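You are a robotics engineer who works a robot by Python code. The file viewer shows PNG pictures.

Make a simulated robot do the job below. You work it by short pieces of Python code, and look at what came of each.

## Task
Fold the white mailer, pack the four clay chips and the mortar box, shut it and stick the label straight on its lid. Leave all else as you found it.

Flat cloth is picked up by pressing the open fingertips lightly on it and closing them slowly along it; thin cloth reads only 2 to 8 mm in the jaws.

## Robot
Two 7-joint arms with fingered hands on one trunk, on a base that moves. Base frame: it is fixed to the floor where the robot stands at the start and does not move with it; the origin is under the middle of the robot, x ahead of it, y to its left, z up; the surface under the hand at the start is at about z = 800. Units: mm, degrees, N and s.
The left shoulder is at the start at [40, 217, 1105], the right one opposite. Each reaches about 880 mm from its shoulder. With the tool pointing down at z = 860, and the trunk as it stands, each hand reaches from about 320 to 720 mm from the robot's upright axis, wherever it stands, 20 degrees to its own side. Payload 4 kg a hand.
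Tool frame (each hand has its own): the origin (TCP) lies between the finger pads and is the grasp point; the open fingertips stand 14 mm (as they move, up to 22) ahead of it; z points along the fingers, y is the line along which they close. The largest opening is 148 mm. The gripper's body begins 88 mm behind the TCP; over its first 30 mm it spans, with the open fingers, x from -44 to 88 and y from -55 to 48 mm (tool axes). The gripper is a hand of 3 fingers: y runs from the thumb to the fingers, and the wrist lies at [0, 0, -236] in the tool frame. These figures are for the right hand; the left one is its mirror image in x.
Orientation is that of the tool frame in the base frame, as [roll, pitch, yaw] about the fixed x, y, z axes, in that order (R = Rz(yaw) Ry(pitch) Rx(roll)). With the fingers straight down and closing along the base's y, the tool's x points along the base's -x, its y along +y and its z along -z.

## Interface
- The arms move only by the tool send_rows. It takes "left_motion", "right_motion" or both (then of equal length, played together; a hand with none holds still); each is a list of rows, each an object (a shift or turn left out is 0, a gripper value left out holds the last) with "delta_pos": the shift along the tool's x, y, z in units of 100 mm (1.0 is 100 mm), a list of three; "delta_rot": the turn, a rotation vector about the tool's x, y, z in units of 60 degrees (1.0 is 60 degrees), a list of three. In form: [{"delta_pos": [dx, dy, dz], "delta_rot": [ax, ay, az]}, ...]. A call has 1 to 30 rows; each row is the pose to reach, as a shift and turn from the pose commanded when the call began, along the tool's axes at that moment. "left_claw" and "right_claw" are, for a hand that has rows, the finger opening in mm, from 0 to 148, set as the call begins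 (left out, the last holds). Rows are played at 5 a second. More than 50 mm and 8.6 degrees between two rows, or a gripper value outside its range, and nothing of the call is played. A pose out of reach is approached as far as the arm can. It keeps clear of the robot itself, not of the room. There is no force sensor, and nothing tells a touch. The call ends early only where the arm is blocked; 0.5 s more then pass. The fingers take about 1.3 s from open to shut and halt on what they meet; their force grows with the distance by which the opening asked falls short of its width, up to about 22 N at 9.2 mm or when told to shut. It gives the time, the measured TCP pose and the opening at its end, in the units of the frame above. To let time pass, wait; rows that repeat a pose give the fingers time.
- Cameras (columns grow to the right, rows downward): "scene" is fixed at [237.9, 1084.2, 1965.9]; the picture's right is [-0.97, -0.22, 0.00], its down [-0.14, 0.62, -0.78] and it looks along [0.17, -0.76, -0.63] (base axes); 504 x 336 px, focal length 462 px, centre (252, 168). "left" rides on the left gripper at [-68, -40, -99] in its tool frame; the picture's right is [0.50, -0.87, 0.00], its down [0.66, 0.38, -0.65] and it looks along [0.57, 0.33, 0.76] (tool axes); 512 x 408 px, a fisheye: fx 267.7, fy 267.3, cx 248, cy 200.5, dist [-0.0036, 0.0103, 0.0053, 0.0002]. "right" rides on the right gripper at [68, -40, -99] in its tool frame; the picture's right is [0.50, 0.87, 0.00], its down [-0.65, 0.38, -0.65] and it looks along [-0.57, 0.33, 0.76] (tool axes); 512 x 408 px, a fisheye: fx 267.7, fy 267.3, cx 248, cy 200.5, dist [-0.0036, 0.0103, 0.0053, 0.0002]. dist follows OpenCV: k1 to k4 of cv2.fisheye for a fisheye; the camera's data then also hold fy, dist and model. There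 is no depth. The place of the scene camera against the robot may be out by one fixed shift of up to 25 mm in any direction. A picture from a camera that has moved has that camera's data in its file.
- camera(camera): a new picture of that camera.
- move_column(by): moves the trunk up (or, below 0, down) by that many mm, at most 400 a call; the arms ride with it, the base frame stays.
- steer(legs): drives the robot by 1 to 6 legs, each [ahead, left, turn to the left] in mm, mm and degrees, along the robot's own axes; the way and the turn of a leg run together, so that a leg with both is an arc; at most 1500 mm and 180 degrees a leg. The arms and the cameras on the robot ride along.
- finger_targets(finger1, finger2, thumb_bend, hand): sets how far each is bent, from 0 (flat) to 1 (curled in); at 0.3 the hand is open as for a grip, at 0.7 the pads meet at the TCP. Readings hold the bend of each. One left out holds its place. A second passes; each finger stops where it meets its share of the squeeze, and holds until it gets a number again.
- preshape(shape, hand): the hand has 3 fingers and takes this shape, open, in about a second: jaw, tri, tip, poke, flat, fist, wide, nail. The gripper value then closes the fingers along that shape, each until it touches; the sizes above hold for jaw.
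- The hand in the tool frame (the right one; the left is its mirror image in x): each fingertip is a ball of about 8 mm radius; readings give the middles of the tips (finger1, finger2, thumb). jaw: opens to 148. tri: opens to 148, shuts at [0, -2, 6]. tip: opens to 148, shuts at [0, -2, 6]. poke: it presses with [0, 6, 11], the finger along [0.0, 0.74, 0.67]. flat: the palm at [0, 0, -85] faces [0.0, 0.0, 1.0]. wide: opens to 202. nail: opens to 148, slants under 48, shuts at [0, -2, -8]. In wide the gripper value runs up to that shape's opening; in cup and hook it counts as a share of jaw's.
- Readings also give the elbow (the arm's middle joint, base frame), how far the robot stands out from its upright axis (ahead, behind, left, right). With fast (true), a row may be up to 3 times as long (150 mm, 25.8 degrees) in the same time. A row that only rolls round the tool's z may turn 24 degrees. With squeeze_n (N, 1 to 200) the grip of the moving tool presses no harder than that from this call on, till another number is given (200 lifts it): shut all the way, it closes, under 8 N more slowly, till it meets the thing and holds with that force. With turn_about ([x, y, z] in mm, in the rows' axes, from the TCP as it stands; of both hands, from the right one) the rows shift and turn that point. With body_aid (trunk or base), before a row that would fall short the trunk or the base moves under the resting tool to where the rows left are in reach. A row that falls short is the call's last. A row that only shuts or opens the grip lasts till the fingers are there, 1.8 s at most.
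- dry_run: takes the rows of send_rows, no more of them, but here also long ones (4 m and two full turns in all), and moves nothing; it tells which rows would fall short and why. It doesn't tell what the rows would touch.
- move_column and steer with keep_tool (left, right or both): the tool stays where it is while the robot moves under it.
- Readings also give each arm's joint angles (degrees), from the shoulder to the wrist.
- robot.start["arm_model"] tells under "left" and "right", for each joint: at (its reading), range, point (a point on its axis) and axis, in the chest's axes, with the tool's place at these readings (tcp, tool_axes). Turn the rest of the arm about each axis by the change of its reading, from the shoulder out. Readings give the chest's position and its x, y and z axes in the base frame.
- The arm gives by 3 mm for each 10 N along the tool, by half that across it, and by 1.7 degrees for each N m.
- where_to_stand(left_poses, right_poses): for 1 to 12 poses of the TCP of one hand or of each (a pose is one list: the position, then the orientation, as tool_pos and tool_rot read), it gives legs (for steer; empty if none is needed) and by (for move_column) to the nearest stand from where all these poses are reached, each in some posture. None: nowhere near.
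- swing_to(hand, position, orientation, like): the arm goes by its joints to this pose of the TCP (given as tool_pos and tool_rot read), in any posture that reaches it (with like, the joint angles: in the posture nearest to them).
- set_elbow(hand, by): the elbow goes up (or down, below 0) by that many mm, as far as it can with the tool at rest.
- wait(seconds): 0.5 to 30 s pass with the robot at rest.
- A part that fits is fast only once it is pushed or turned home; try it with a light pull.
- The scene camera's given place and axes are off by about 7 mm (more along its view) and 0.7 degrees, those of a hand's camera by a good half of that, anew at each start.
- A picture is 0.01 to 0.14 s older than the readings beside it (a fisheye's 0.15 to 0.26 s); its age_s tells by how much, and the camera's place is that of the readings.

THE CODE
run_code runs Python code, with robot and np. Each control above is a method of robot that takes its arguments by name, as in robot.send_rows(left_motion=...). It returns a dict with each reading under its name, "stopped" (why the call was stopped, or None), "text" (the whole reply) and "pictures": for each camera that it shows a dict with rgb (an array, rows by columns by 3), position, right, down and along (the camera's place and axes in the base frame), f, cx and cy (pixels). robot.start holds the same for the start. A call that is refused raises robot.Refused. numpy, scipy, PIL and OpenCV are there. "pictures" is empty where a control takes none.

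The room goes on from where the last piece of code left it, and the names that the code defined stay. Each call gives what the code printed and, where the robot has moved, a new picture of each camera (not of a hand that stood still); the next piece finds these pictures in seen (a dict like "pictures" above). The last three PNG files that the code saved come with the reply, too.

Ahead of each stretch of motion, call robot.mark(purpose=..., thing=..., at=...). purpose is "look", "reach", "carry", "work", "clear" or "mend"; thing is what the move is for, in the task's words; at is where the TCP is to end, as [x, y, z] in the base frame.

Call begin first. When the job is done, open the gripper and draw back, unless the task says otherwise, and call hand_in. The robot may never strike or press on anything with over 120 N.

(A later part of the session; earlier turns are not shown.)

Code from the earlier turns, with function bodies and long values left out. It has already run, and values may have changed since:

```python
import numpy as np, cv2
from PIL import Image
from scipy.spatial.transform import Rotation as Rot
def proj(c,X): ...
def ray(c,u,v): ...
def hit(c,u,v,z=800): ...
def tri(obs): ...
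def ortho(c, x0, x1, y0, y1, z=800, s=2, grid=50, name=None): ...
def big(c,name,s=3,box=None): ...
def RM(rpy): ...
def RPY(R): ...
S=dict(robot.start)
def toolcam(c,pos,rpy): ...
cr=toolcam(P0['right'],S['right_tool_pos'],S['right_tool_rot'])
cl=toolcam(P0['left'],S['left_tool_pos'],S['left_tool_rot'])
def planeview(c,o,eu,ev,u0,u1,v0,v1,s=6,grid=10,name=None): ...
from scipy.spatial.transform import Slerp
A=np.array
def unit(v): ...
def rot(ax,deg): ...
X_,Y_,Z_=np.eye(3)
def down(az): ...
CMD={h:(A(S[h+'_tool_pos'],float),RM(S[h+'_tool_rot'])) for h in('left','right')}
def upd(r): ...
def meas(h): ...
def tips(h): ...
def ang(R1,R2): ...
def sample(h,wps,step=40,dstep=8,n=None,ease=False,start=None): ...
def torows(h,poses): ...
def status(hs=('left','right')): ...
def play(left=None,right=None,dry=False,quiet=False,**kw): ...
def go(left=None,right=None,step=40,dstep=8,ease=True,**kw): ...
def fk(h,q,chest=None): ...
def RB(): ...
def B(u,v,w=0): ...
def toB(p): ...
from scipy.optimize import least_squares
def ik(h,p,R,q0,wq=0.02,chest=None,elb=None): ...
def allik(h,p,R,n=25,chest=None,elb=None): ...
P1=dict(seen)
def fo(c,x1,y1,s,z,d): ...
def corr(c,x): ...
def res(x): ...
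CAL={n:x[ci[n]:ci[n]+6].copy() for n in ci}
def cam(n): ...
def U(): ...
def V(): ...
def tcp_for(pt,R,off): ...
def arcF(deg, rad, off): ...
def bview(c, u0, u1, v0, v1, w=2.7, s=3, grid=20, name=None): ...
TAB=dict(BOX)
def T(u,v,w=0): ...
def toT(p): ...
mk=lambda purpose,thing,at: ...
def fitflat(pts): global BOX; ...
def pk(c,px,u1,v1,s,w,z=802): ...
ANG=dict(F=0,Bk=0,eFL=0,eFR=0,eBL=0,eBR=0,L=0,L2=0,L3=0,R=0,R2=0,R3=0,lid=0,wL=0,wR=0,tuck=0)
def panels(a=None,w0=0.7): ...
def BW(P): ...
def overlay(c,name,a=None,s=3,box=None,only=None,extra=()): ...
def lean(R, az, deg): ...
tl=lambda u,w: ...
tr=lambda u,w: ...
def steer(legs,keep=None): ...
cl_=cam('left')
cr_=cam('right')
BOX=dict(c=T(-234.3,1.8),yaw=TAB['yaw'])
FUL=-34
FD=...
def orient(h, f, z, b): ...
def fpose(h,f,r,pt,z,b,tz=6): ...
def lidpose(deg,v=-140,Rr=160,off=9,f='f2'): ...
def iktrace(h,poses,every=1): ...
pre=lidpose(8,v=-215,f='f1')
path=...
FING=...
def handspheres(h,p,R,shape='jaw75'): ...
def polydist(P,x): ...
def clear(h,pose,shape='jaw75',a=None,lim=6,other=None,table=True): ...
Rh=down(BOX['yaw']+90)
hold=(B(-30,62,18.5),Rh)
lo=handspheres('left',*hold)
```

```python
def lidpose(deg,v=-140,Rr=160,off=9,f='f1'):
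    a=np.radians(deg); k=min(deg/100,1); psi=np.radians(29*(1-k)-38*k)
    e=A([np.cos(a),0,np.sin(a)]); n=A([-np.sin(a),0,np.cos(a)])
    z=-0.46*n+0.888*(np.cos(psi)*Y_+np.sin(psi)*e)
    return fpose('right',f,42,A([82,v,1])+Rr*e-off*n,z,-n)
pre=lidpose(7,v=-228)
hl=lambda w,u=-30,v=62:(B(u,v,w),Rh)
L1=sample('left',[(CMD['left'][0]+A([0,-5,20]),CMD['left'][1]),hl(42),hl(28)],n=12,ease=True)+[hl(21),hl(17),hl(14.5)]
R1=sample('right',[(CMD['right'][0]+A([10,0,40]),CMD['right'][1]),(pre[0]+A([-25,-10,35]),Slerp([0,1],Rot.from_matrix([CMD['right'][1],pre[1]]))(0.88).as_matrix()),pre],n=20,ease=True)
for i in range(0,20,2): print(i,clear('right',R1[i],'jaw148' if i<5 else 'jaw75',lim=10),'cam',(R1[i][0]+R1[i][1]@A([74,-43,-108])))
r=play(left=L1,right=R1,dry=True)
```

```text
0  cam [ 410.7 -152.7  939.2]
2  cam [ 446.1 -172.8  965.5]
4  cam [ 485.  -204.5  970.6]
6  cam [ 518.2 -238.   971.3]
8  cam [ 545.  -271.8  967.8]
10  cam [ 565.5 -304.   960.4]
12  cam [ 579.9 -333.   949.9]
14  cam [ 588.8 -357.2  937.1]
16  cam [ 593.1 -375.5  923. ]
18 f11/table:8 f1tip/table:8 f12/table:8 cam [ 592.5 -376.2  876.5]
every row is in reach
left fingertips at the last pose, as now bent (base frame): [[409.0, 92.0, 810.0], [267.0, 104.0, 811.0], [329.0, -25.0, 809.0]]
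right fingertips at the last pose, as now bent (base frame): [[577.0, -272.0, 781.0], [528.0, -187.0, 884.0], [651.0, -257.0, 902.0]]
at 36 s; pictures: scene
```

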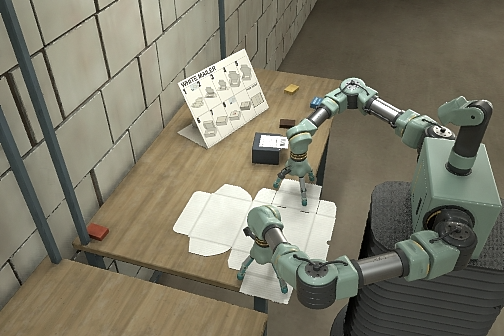

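```python
def boxdist(c,cen,yaw,half):
    d=np.abs((c-cen)@rot(Z_,yaw))-half
    return np.linalg.norm(np.maximum(d,0))+min(d.max(),0)
DISP=(A([500,-427,834.]),7.5,A([68,62,36.]))
def cdisp(h,pose,shape='jaw75'):
    return min((round(boxdist(c,*DISP)-r),n) for n,c,r in handspheres(h,*pose,shape))
def lidpose(deg,v=-140,Rr=172,off=9,f='f1'):
    a=np.radians(deg); k=min(deg/100,1); psi=np.radians(36*(1-k)-38*k)
    e=A([np.cos(a),0,np.sin(a)]); n=A([-np.sin(a),0,np.cos(a)])
    z=-0.48*n+0.877*(np.cos(psi)*Y_+np.sin(psi)*e)
    return fpose('right',f,42,A([82,v,1])+Rr*e-off*n,z,-n)
pre=lidpose(7,v=-203)
R1=sample('right',[(CMD['right'][0]+A([10,0,40]),CMD['right'][1]),(pre[0]+A([-20,-5,35]),Slerp([0,1],Rot.from_matrix([CMD['right'][1],pre[1]]))(0.88).as_matrix()),pre],n=21,ease=True)
print([cdisp('right',p) for p in R1[::2]]); print(clear('right',pre,lim=12))
r=play(left=L1,right=R1,dry=True)
if 'every row' in r['text'] and min(cdisp('right',p)[0] for p in R1)>15:
    mk('reach','white mailer (floor at the table edge, and lid wing)',pre[0])
    r=play(left=L1,right=R1,left_claw=75,right_claw=68)
    print(toB(tips('left')),toB(tips('right')),S['right_fingertips'])
```

```text
[(126, 'palm'), (122, 'f11'), (103, 'f11'), (85, 'f11'), (70, 'f11'), (59, 'f11'), (52, 'f10'), (48, 'f10'), (45, 'palm'), (30, 'cam'), (7, 'cam')]
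f11/table:3 f12/table:3 f1tip/table:3
every row is in reach
left fingertips at the last pose, as now bent (base frame): [[409.0, 92.0, 810.0], [267.0, 104.0, 811.0], [329.0, -25.0, 809.0]]
right fingertips at the last pose, as now bent (base frame): [[589.0, -248.0, 783.0], [551.0, -157.0, 886.0], [665.0, -241.0, 903.0]]
at 36 s; pictures: scene
```

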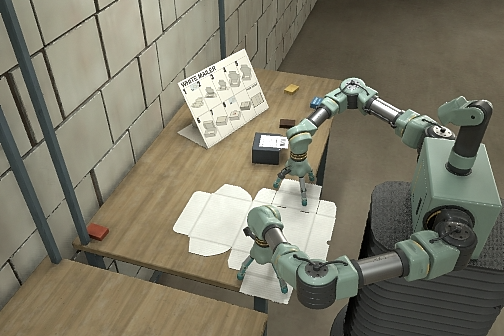

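```python
def lidpose(deg,v=-140,Rr=172,off=9,f='f1'):
    a=np.radians(deg); k=min(deg/100,1); psi=np.radians(36*(1-k)-38*k)
    e=A([np.cos(a),0,np.sin(a)]); n=A([-np.sin(a),0,np.cos(a)])
    z=-0.48*n+0.877*(np.cos(psi)*Y_+np.sin(psi)*e)
    b=rot(z,-15*max(0,1-deg/40))@(-n)
    return fpose('right',f,42,A([82,v,1])+Rr*e-off*n,z,b)
pre=lidpose(9,v=-203)
R1=sample('right',[(CMD['right'][0]+A([10,0,40]),CMD['right'][1]),(pre[0]+A([-20,-5,35]),Slerp([0,1],Rot.from_matrix([CMD['right'][1],pre[1]]))(0.88).as_matrix()),pre],n=20,ease=True)
print([cdisp('right',p) for p in R1[1::2]]); print(clear('right',pre,lim=12))
r=play(left=L1,right=R1,dry=True)
if 'every row' in r['text'] and min(cdisp('right',p)[0] for p in R1)>15:
    mk('reach','white mailer (floor at the table edge, and lid wing)',pre[0])
    r=play(left=L1,right=R1,left_claw=75,right_claw=68)
    print(toB(tips('left')),toB(tips('right')),S['right_fingertips'])
```

```text
[(127, 'f21'), (114, 'f11'), (97, 'f11'), (81, 'f11'), (69, 'f11'), (60, 'f10'), (54, 'f10'), (53, 'f10'), (43, 'palm'), (21, 'cam')]
f11/table:9 f1tip/table:9 f12/table:9
every row is in reach
left fingertips at the last pose, as now bent (base frame): [[409.0, 92.0, 810.0], [267.0, 104.0, 811.0], [329.0, -25.0, 809.0]]
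right fingertips at the last pose, as now bent (base frame): [[597.0, -253.0, 791.0], [532.0, -156.0, 873.0], [649.0, -223.0, 920.0]]
["left joints allow a turn about the tool's z of: [140.0, -240.0]", "right joints allow a turn about the tool's z of: [270.0, -130.0]"]
left pos [334.6  58.1 818.4] err [-0.4 -1.9  3.9] angerr 0.6 open 75.0 bend [0.5, 0.49, 0.5] q [88.4, 20.3, -97.2, 102.8, -124.6, 99.8, -42.5] elb [264.7, 324.5, 1090.8]
right pos [ 590.7 -214.5  863.9] err [-0.4 -4.8  6.4] angerr 1.4 open 68.6 bend [0.52, 0.52, 0.49] q [63.8, 42.6, -66.4, 62.2, -63.2, 44.6, -39.0] elb [175.0, -434.0, 993.0]
[[  9.8  82.7  12.5]
 [-70.2  84.7  12.3]
 [-30.1  14.9  12.3]] [[ 252.9 -209.9   25.9]
 [ 215.5 -162.2   68.9]
 [ 278.9 -192.2   92.7]] [[37.0, 21.2, 3.6], [-37.3, 21.1, 3.8], [0.2, -42.8, 4.3]]
at 41 s; pictures: scene, right, left
```

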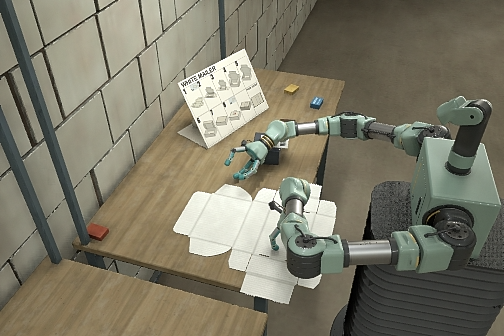

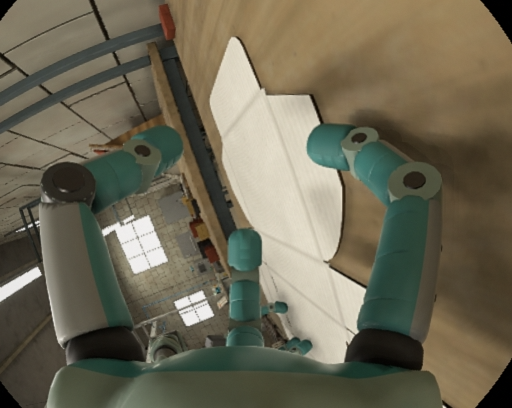

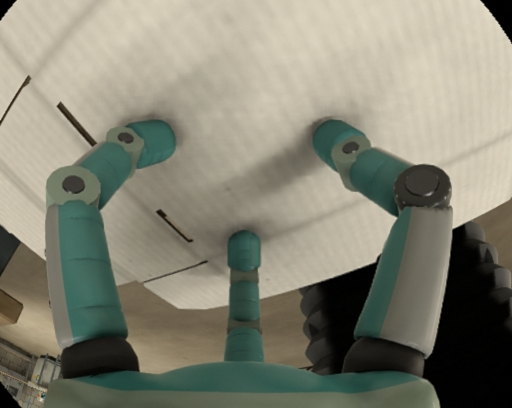

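```python
def posefromcam(h,c0):
    ct=cr if h=='right' else cl
    Mt=np.stack([ct['right'],ct['down'],ct['along']],1); M=np.stack([c0['right'],c0['down'],c0['along']],1); R=M@Mt.T
    return c0['position']-R@ct['position'],R
c0=robot.camera(camera='right')['pictures']['right']; p,R=posefromcam('right',c0); print(p-CMD['right'][0],ang(R,CMD['right'][1]))
s_=cam('scene')
a=np.concatenate([s_['rgb'][100:200,210:340],P1['scene']['rgb'][100:200,210:340]],1)
Image.fromarray(a).resize((1560,600),Image.BICUBIC).save('a.png')
overlay(corr(c0,CAL['right']),'b.png',s=2); overlay(cam('left'),'c.png',s=2)
for px in((291,89),(316,103)): print(hit(s_,*px,815))
```

```text
[-2.3 -5.2  5.5] 1.382159084813692
[ 491.2 -961.   815. ]
[ 353.5 -853.8  815. ]
at 41 s; pictures: a.png, b.png, c.png
```

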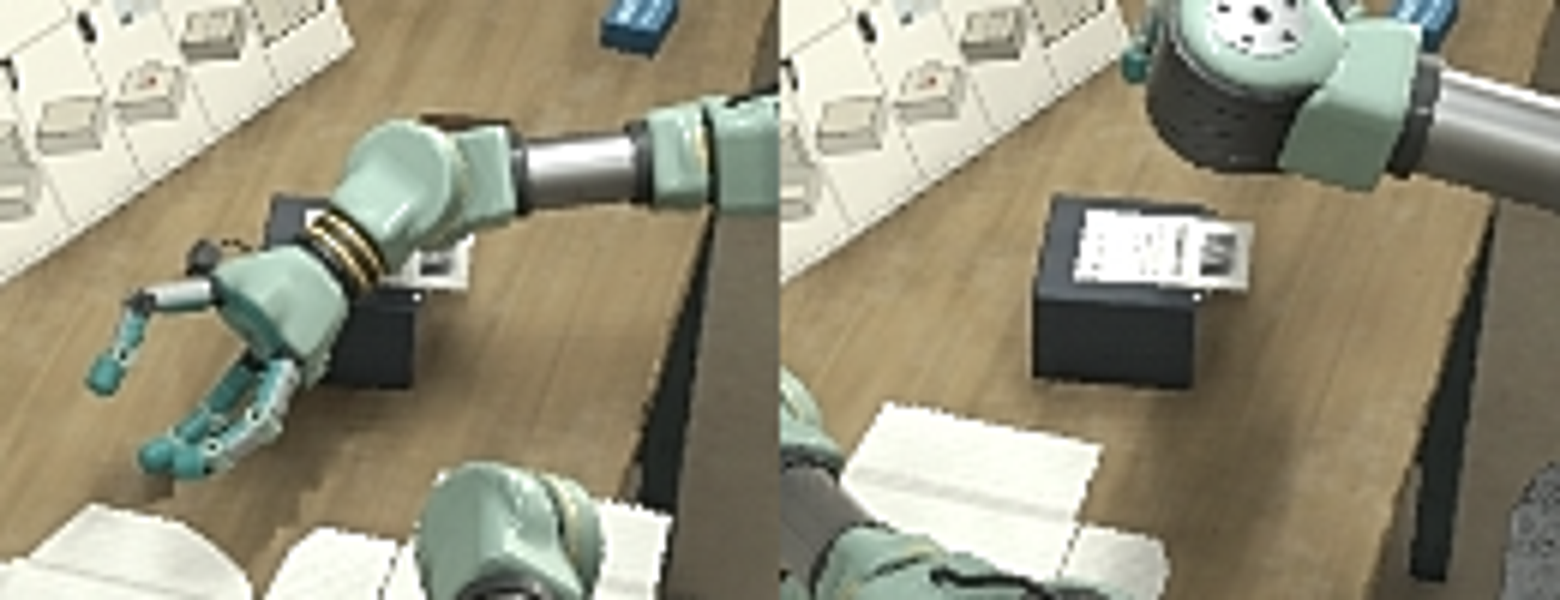

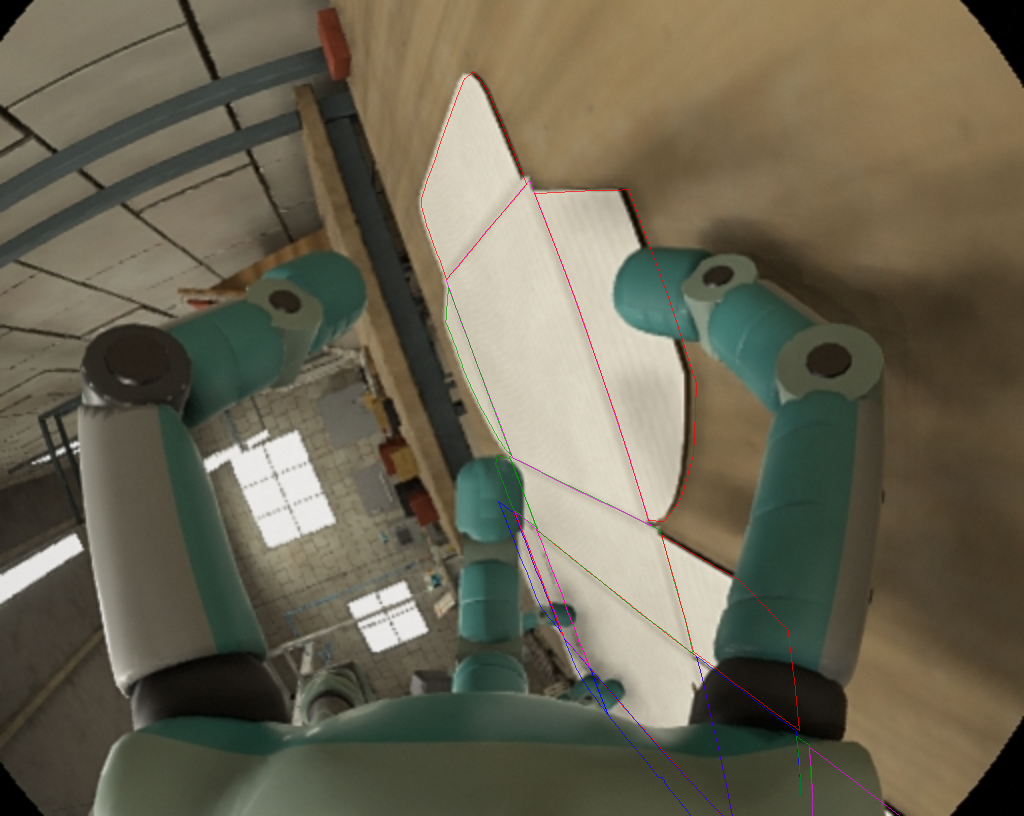

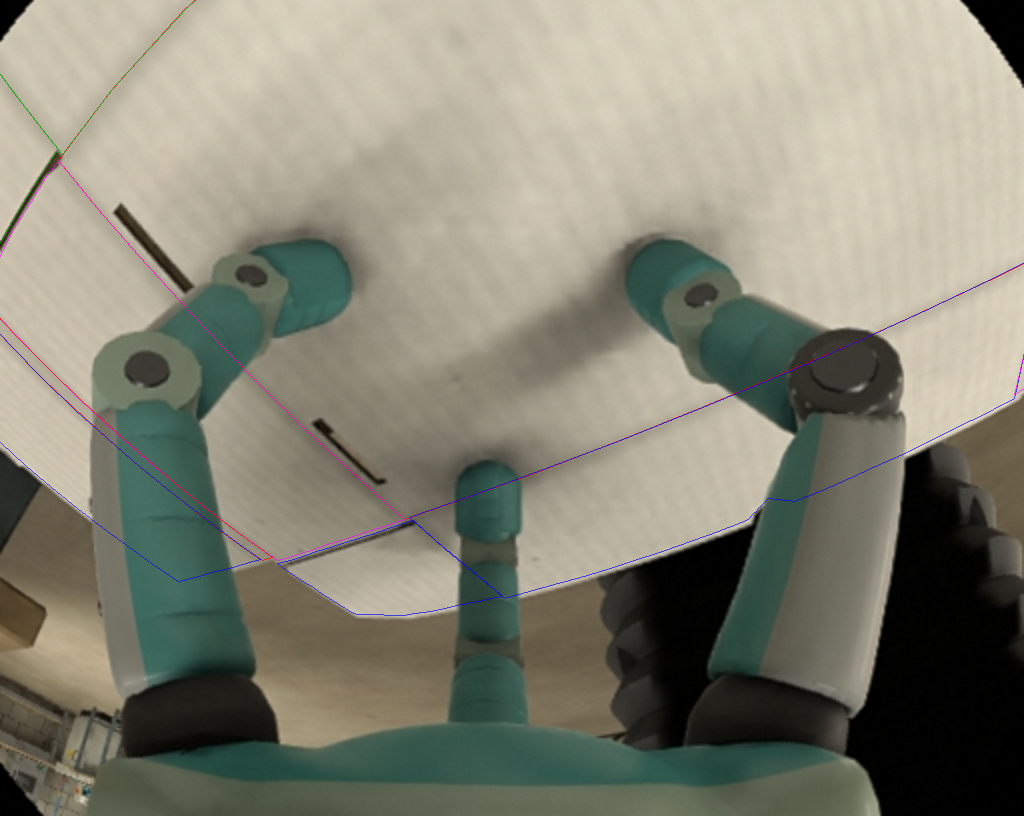

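```python
s1=corr(P1['scene'],CAL['scene'])
def px6(x,y,off=780): return (210+(x-off)/6-0.42,100+y/6-0.42)
b1=hit(s1,*px6(1035,378),799); b2=hit(s1,*px6(1192,387),799)
def top(b,px):
    d=ray(s1,*px); t=(b[:2]-s1['position'][:2])@d[:2]/(d[:2]@d[:2]); return s1['position']+t*d
t1=top(b1,px6(1033,285)); t2=top(b2,px6(1196,293)); print(b1,b2,t1,t2)
print(hit(s1,*px6(1052,198),t1[2]),hit(s1,*px6(1215,206),t1[2]))
p,R=meas('right'); print('corner in tool',R.T@(t1-p), 'edge mid',R.T@((t1+t2)/2-p))
print(sorted((round(boxdist(c,*DISP)-r),n) for n,c,r in handspheres('right',p,R))[:6])
pf,Rf,pts=fk('right',S['right_joint angles']); print(pf-p,ang(Rf,R),pts, S['chest position'])
print(np.degrees(Rot.from_matrix(R@CMD['right'][1].T).as_rotvec()))
```

```text
[ 556.6 -358.2  799. ] [ 450.9 -371.9  799. ] [ 557.9 -357.9  877.5] [ 451.1 -371.9  878.2]
[ 567.2 -459.1  877.5] [ 455.9 -474.2  877.5]
corner in tool [  74.7   -9.7 -127.1] edge mid [  55.    25.4 -163. ]
[(21, 'cam'), (24, 'cam'), (27, 'body'), (29, 'body'), (30, 'wrist'), (33, 'palm')]
[-5.6  2.3  2.7] 0.17677383097178073 [[ -87.7 -136.7 1105.9]
 [ -87.5 -206.8 1105.9]
 [ -14.9 -280.7 1070.2]
 [ 176.5 -432.9  989.6]
 [ 268.8 -435.   973.1]
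 [ 449.3 -381.3  958.8]
 [ 481.  -341.8  937.3]] [-122.8, 8.7, 1105.1]
[ 0.2 -1.2 -0.6]
at 41 s; pictures: none, as the robot has not moved
```

```python
DISP=(A([505,-417,838.]),7.3,A([60,54,41.]))
def rock(pose,deg):
    o=B(FUL,0,-1.2); R=rot(-V(),deg); return (o+R@(pose[0]-o),R@pose[1])
L1=[rock(hl(14.5),a) for a in(1.5,4,7,9,10)]
pr=(CMD['right'][0]+A([10,6,7]),CMD['right'][1])
mk('work','white mailer (rock it on the table edge to lift the lid)',L1[-1][0])
r=play(left=L1,right=sample('right',[pr],n=3))
print(toB(tips('left')),toB(tips('right')))
BOX.update(tilt=10,ful=FUL)
overlay(cam('right'),'b.png',s=2); overlay(cam('scene'),'a.png',s=6,box=(150,140,350,320))
```

```text
["left joints allow a turn about the tool's z of: [160.0, -230.0]", "right joints allow a turn about the tool's z of: [260.0, -130.0]"]
left pos [332.1  57.5 818.3] err [-0.1 -2.7  3.3] angerr 0.5 open 75.6 bend [0.5, 0.49, 0.5] q [88.9, 21.8, -98.9, 112.8, -135.2, 98.3, -31.9] elb [260.5, 334.7, 1096.1]
right pos [ 600.  -208.7  870.5] err [-1.1 -5.   6. ] angerr 1.5 open 68.6 bend [0.52, 0.52, 0.49] q [65.3, 41.0, -66.7, 59.8, -63.6, 45.6, -39.2] elb [186.6, -426.6, 995.3]
[[  7.8  81.9  19.4]
 [-70.2  82.4   5.6]
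 [-31.6  14.1  12.2]] [[ 261.7 -203.3   32.5]
 [ 224.3 -155.6   75.5]
 [ 287.6 -185.7   99.4]]
at 43 s; pictures: scene, right, left, b.png, a.png
```

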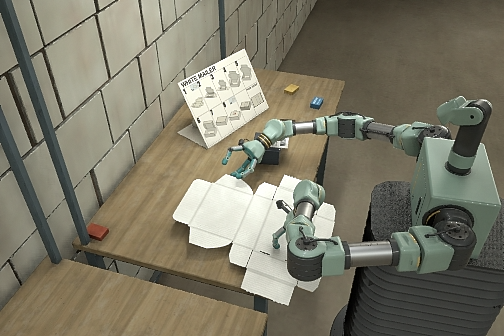

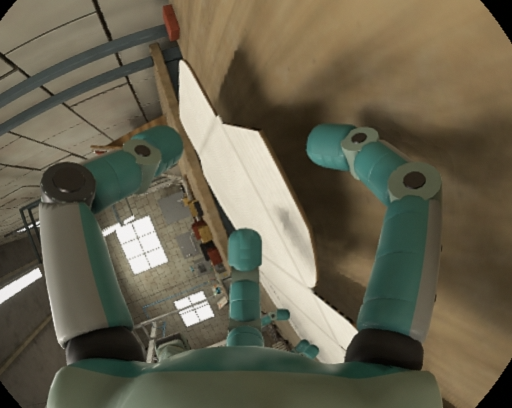

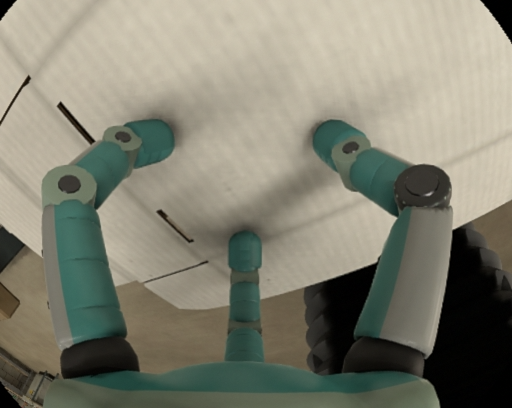

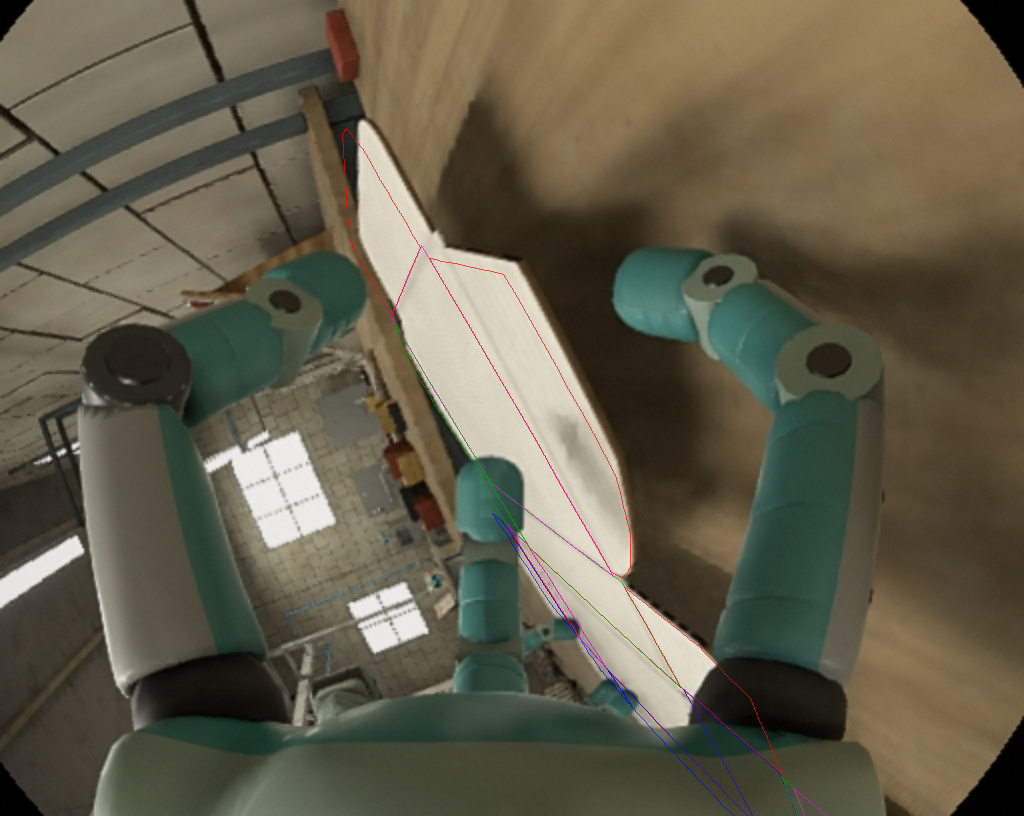

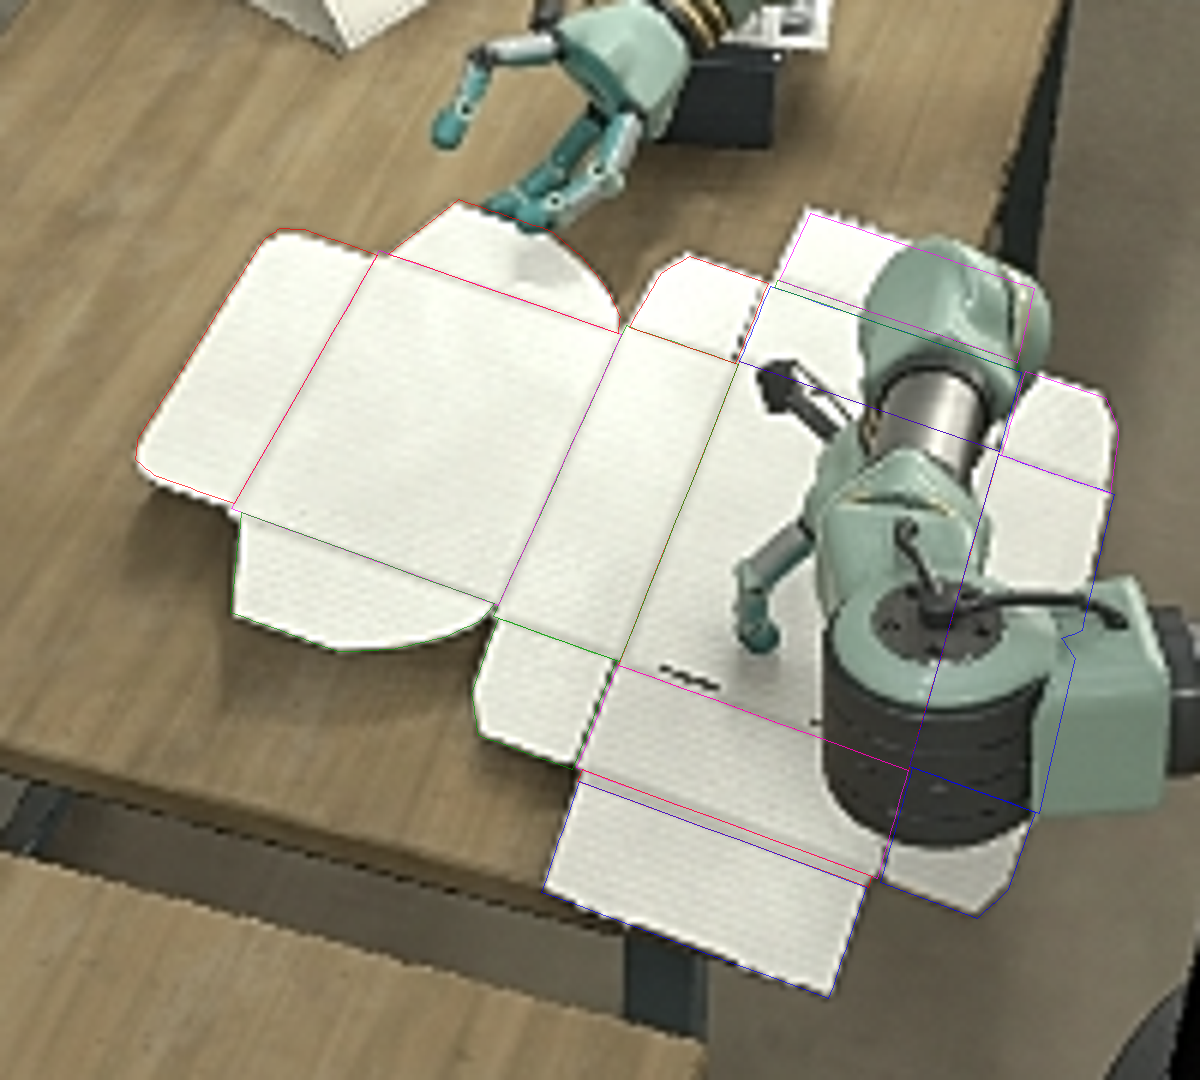

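```python
CMD['right']=meas('right')
pl,Rl=meas('left'); CMD['left']=(A([pl[0],pl[1],CMD['left'][0][2]]),Rl)
hl=lambda w,u=-30,v=60:(B(u,v,w),Rh)
def shift(pose,d): return (pose[0]+A(d,float),pose[1])
R1=[shift(lidpose(10,v=-192),(0,0,2)),lidpose(10,v=-170),lidpose(10,v=-150),lidpose(11,v=-140),lidpose(13),lidpose(16),lidpose(20),lidpose(25),lidpose(31),lidpose(37),lidpose(42),lidpose(45)]
L1=[rock(hl(14.5),10)]*3+[rock(hl(14),8),rock(hl(13.5),5),rock(hl(13),2),hl(12.5)]
print([cdisp('right',p) for p in R1[:3]])
mk('work','white mailer (raise the back wall and lid)',lidpose(100)[0])
r=play(left=L1,right=R1)
print(toB(tips('left')),toB(tips('right')))
BOX.update(tilt=0)
overlay(cam('right'),'b.png',dict(Bk=45),s=2); overlay(cam('scene'),'a.png',dict(Bk=45),s=6,box=(150,120,350,320)); overlay(cam('left'),'c.png',dict(Bk=45),s=2)
```

```text
[(22, 'wrist'), (27, 'wrist'), (37, 'wrist')]
["left joints allow a turn about the tool's z of: [130.0, -240.0]", "right joints allow a turn about the tool's z of: [300.0, -110.0]"]
left pos [336.4  57.1 818.2] err [ 1.6 -0.9  5.7] angerr 1.0 open 74.0 bend [0.5, 0.5, 0.5] q [88.5, 20.8, -97.3, 103.5, -124.6, 98.8, -42.0] elb [262.1, 330.0, 1094.1]
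right pos [ 529.4 -143.3  946.3] err [-2.2  0.3  1.5] angerr 0.5 open 68.6 bend [0.53, 0.52, 0.49] q [65.4, 46.0, -62.6, 79.7, -67.0, 47.8, -58.4] elb [166.9, -450.3, 1009.3]
[[ 10.   82.2  13.1]
 [-67.4  82.5  11.3]
 [-28.4  14.   12.5]] [[ 205.5 -140.6  118.1]
 [ 142.2 -109.9  132.9]
 [ 195.1 -112.5  184.6]]
at 46 s; pictures: scene, right, left, b.png, a.png, c.png
```

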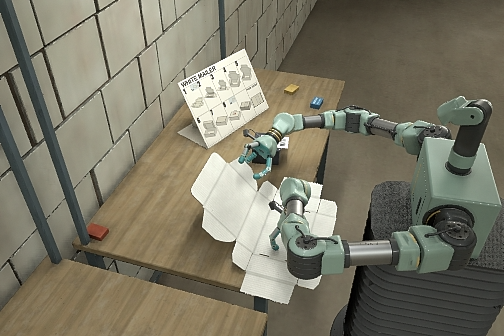

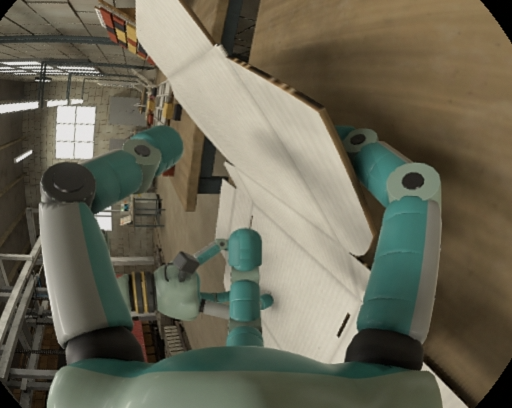

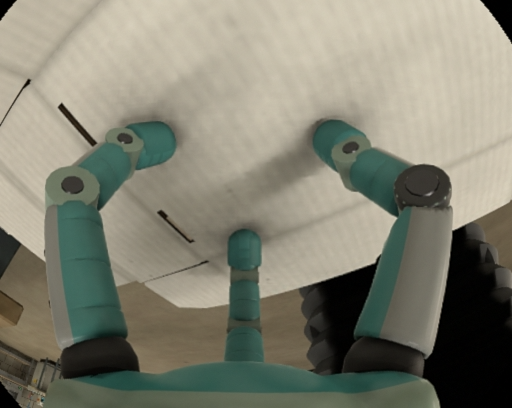

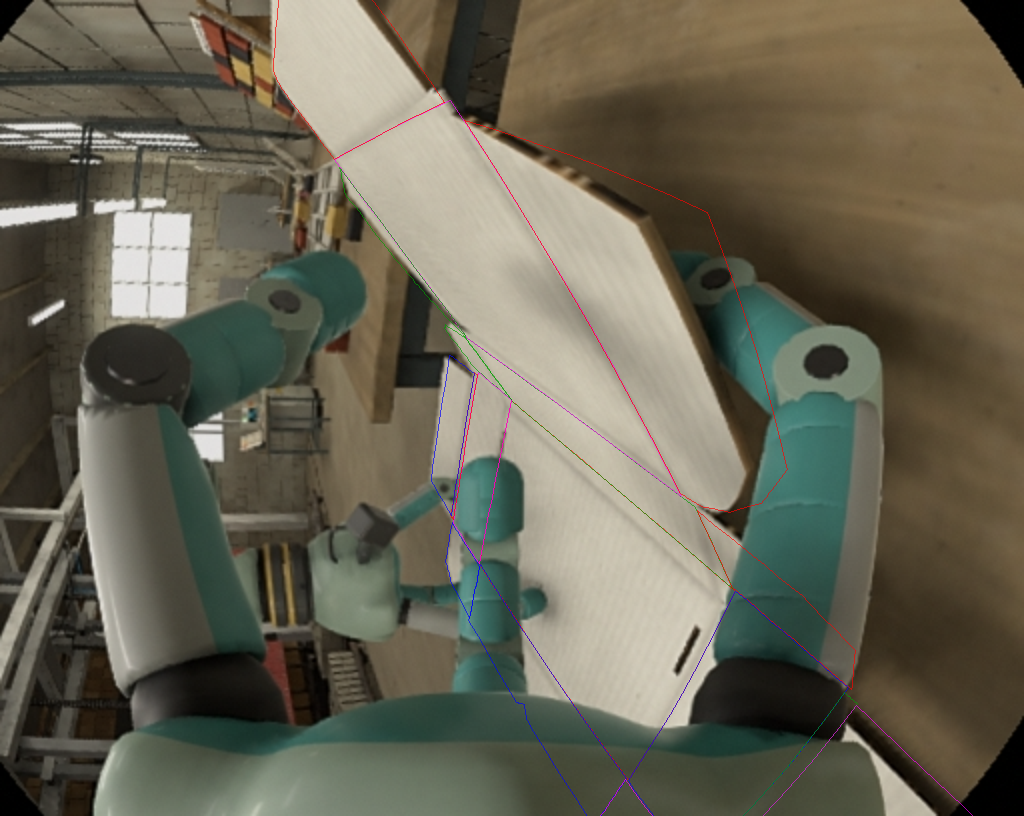

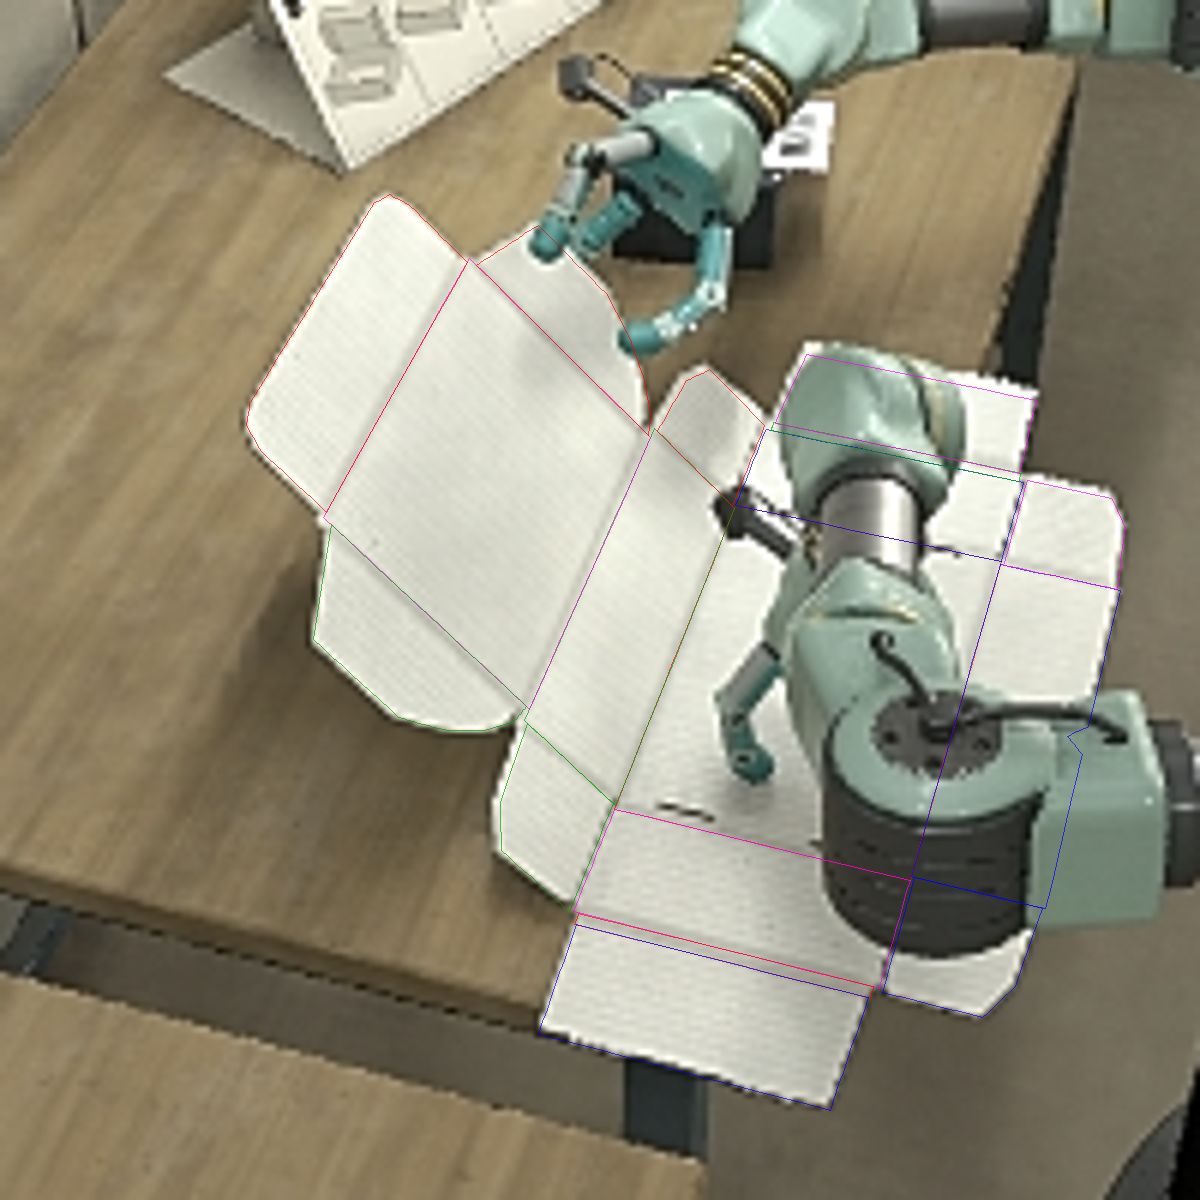

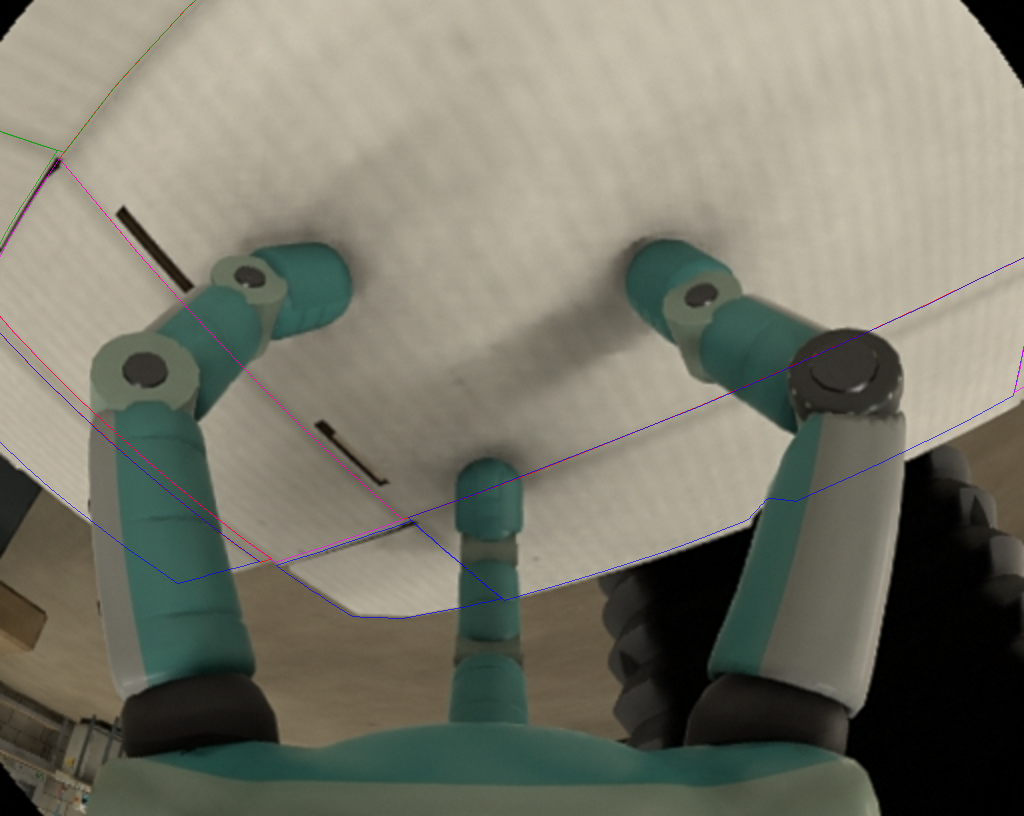

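```python
R1=[lidpose(a) for a in(49,55,62,69,76,83,89,94,98,100)]
r=play(right=R1)
print(toB(tips('left')),toB(tips('right')))
overlay(cam('right'),'b.png',dict(Bk=97,lid=4),s=2); overlay(cam('scene'),'a.png',dict(Bk=97,lid=4),s=6,box=(170,110,370,320))
```

```text
Traceback (most recent call last):
  File "code38", line 3, in <module>
    r=play(right=R1)
  File "code6", line 44, in play
    r=upd(robot.send_rows(**a,**kw))
          ~~~~~~~~~~~~~~~^^^^^^^^^^
Refused: row 3 steps farther than a row can; nothing moved
at 46 s; pictures: scene
```

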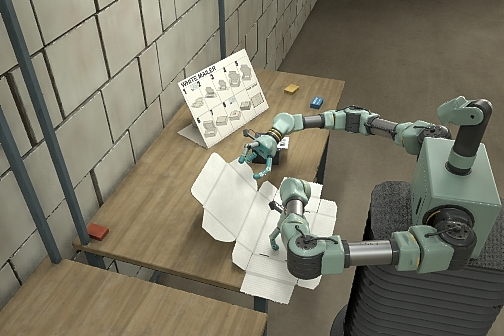

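```python
def dens(h,poses,step=48,dstep=8.3):
    out=[]; prev=CMD[h]
    for q in poses:
        n=int(np.ceil(max(np.linalg.norm(q[0]-prev[0])/step,ang(q[1],prev[1])/dstep,1e-6)))
        out+=sample(h,[q],n=n,start=prev); prev=q
    return out
R1=dens('right',[lidpose(a) for a in(49,55,61,67,73,79,85,91,96,100)])
r=play(right=R1)
print(toB(tips('left')),toB(tips('right')))
overlay(cam('right'),'b.png',dict(Bk=97,lid=4),s=2); overlay(cam('scene'),'a.png',dict(Bk=97,lid=4),s=6,box=(170,110,370,320))
```

```text
["right joints allow a turn about the tool's z of: [280.0, -170.0]"]
right pos [ 370.8 -135.   959.2] err [-2.2 -1.   3.2] angerr 0.6 open 68.5 bend [0.53, 0.52, 0.49] q [68.7, 65.6, -73.0, 132.9, -138.9, 41.8, -36.2] elb [81.8, -527.4, 1047.4]
[[  9.2  79.1  12.2]
 [-70.4  80.7  11.9]
 [-30.7  12.1  12.4]] [[  56.9 -142.3  175.4]
 [  10.7 -141.3  119.2]
 [   1.4  -95.8  177. ]]
at 48 s; pictures: scene, right, b.png, a.png
```

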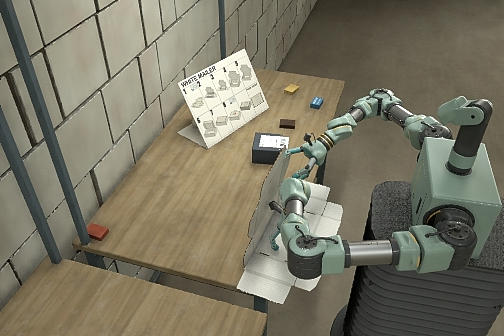

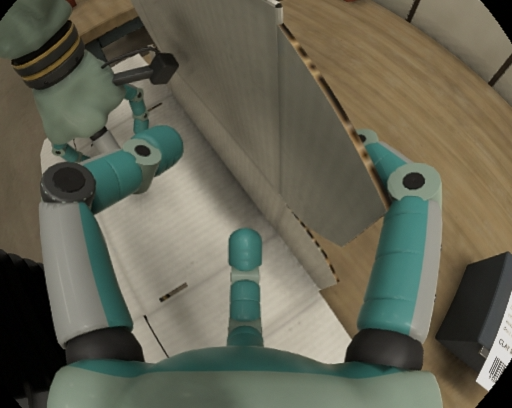

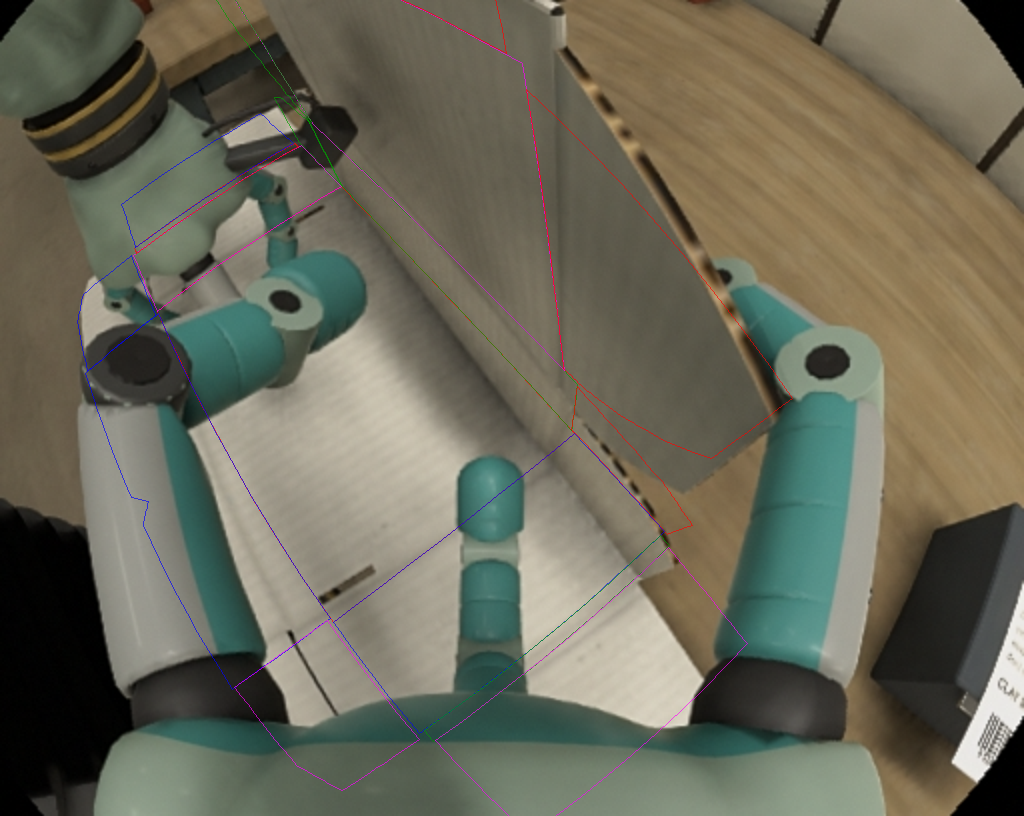

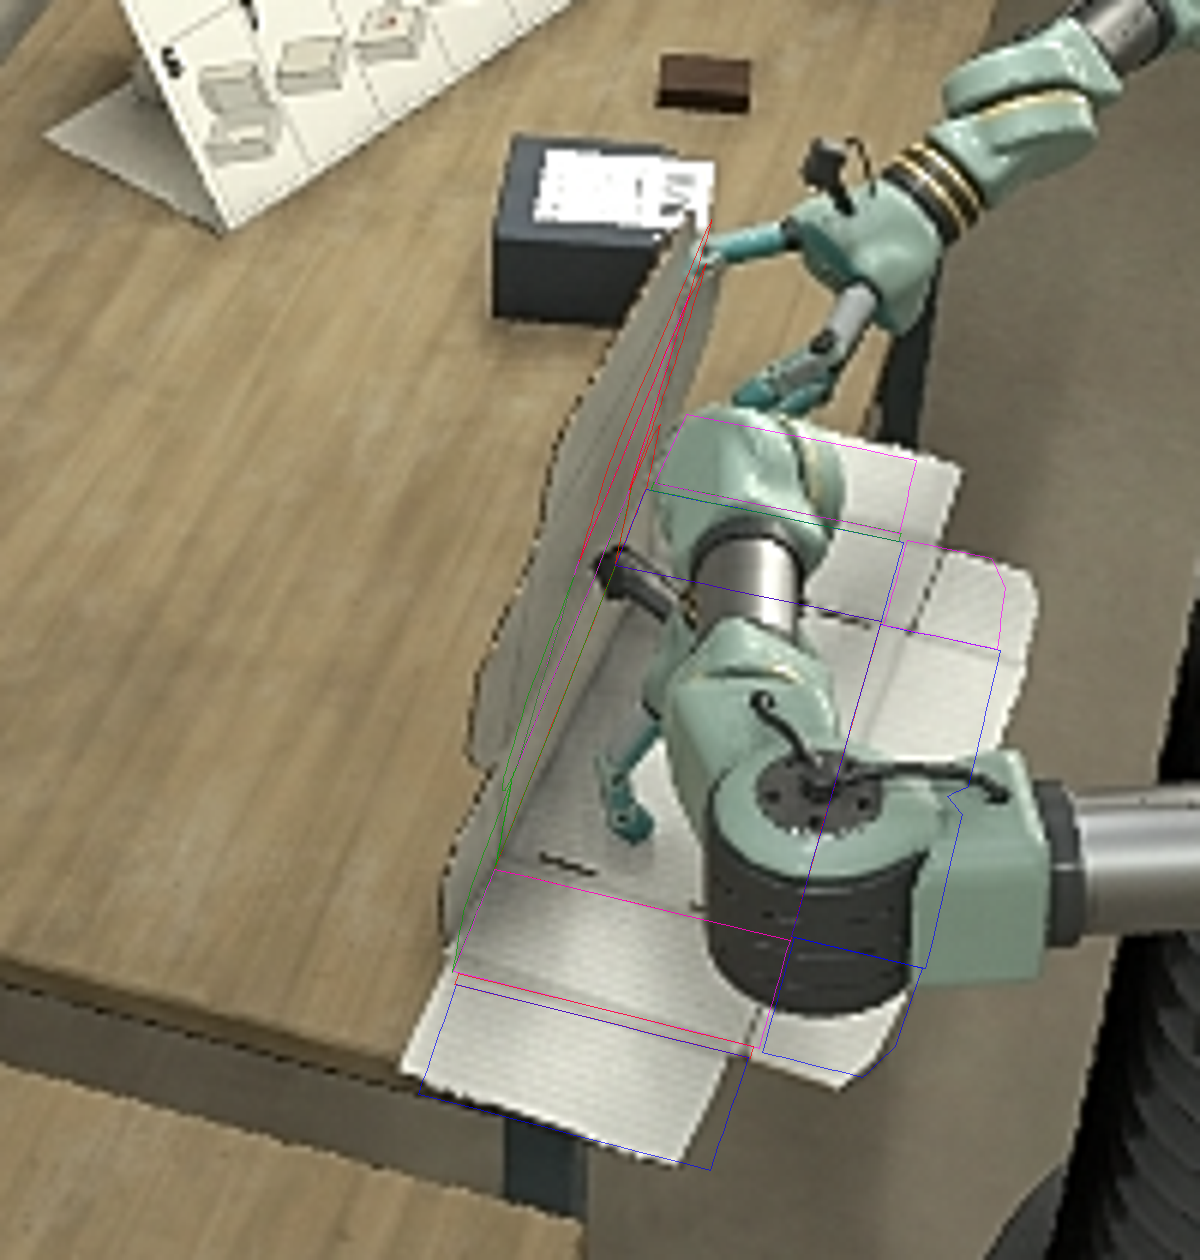

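```python
def mpt(pan,n,uv,w=0.7):
    R,t=pan[n][1]; return R@A([uv[0],uv[1],w])+t
def PX(c,s,box,items):
    return [(c,n,uv,A(box[:2])+A(px,float)/s-0.5) for n,uv,px in items]
def fitmodel(picks,free,pose=True,tilt=False):
    global BOX
    b0=dict(BOX); a0=dict(ANG)
    def setx(x):
        global BOX
        BOX=dict(b0)
        if pose: BOX['c']=b0['c']+A([x[0],x[1],0]); BOX['yaw']=b0['yaw']+x[2]
        if tilt: BOX['tilt']=x[3]
        for i,k in enumerate(free): ANG[k]=a0[k]+x[4+i]
    def f(x):
        setx(x); pan=panels()
        return np.concatenate([proj(c,BW(mpt(pan,n,uv)))-px for c,n,uv,px in picks]+[x*0.003])
    s=least_squares(f,np.zeros(4+len(free)),loss='soft_l1',f_scale=1.5); setx(s.x)
    print('c',BOX['c'][:2],'T',toT(BOX['c'])[:2],'yaw %.1f'%BOX['yaw'],'tilt',BOX.get('tilt'),{k:round(float(ANG[k]),1) for k in free}); print('res',np.linalg.norm(s.fun[:2*len(picks)].reshape(-1,2),axis=1))
s_=cam('scene'); cr_=cam('right'); cl_=cam('left')
ANG.update(Bk=88,lid=4,wR=10)
pk_=PX(s_,6,(170,110),[('L3',(75.3,275.5),(400,1072)),('L3',(-75.3,275.5),(678,1164)),('R3',(-75.3,-275.5),(961,465)),('eFL',(-136,199.5),(841,1088)),('eFR',(-136,-199.5),(1030,572)),
  ('base',(26.4,119.5),(596,873)),('base',(60,119.5),(541,857)),('tuck',(374,-104),(690,212))])
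pk_+=PX(cr_,2,(0,0),[('base',(-26.3,-119.5),(374,570)),('base',(-59.4,-119.5),(322,600)),('base',(-83,-123.4),(290,632)),('lid',(312,-112),(557,10)),('lid',(306,-114),(563,48)),('eBR',(136,-199.5),(677,565)),('wR',(222,-180),(773,425))])
fitmodel(pk_,['Bk','lid','wR'])
overlay(cr_,'b.png',s=2); overlay(s_,'a.png',s=6,box=(170,110,370,320)); overlay(cl_,'c.png',s=2)
```

```text
c [349.5  -1.9] T [-244.9    3.3] yaw -9.4 tilt 0 {'Bk': 87.7, 'lid': 8.0, 'wR': -21.4}
res [ 1.2  2.   2.5  1.2  1.7  1.8  1.5  0.8  1.   0.5  1.9 17.2 14.9  3.6  9.1]
at 48 s; pictures: b.png, a.png, c.png
```

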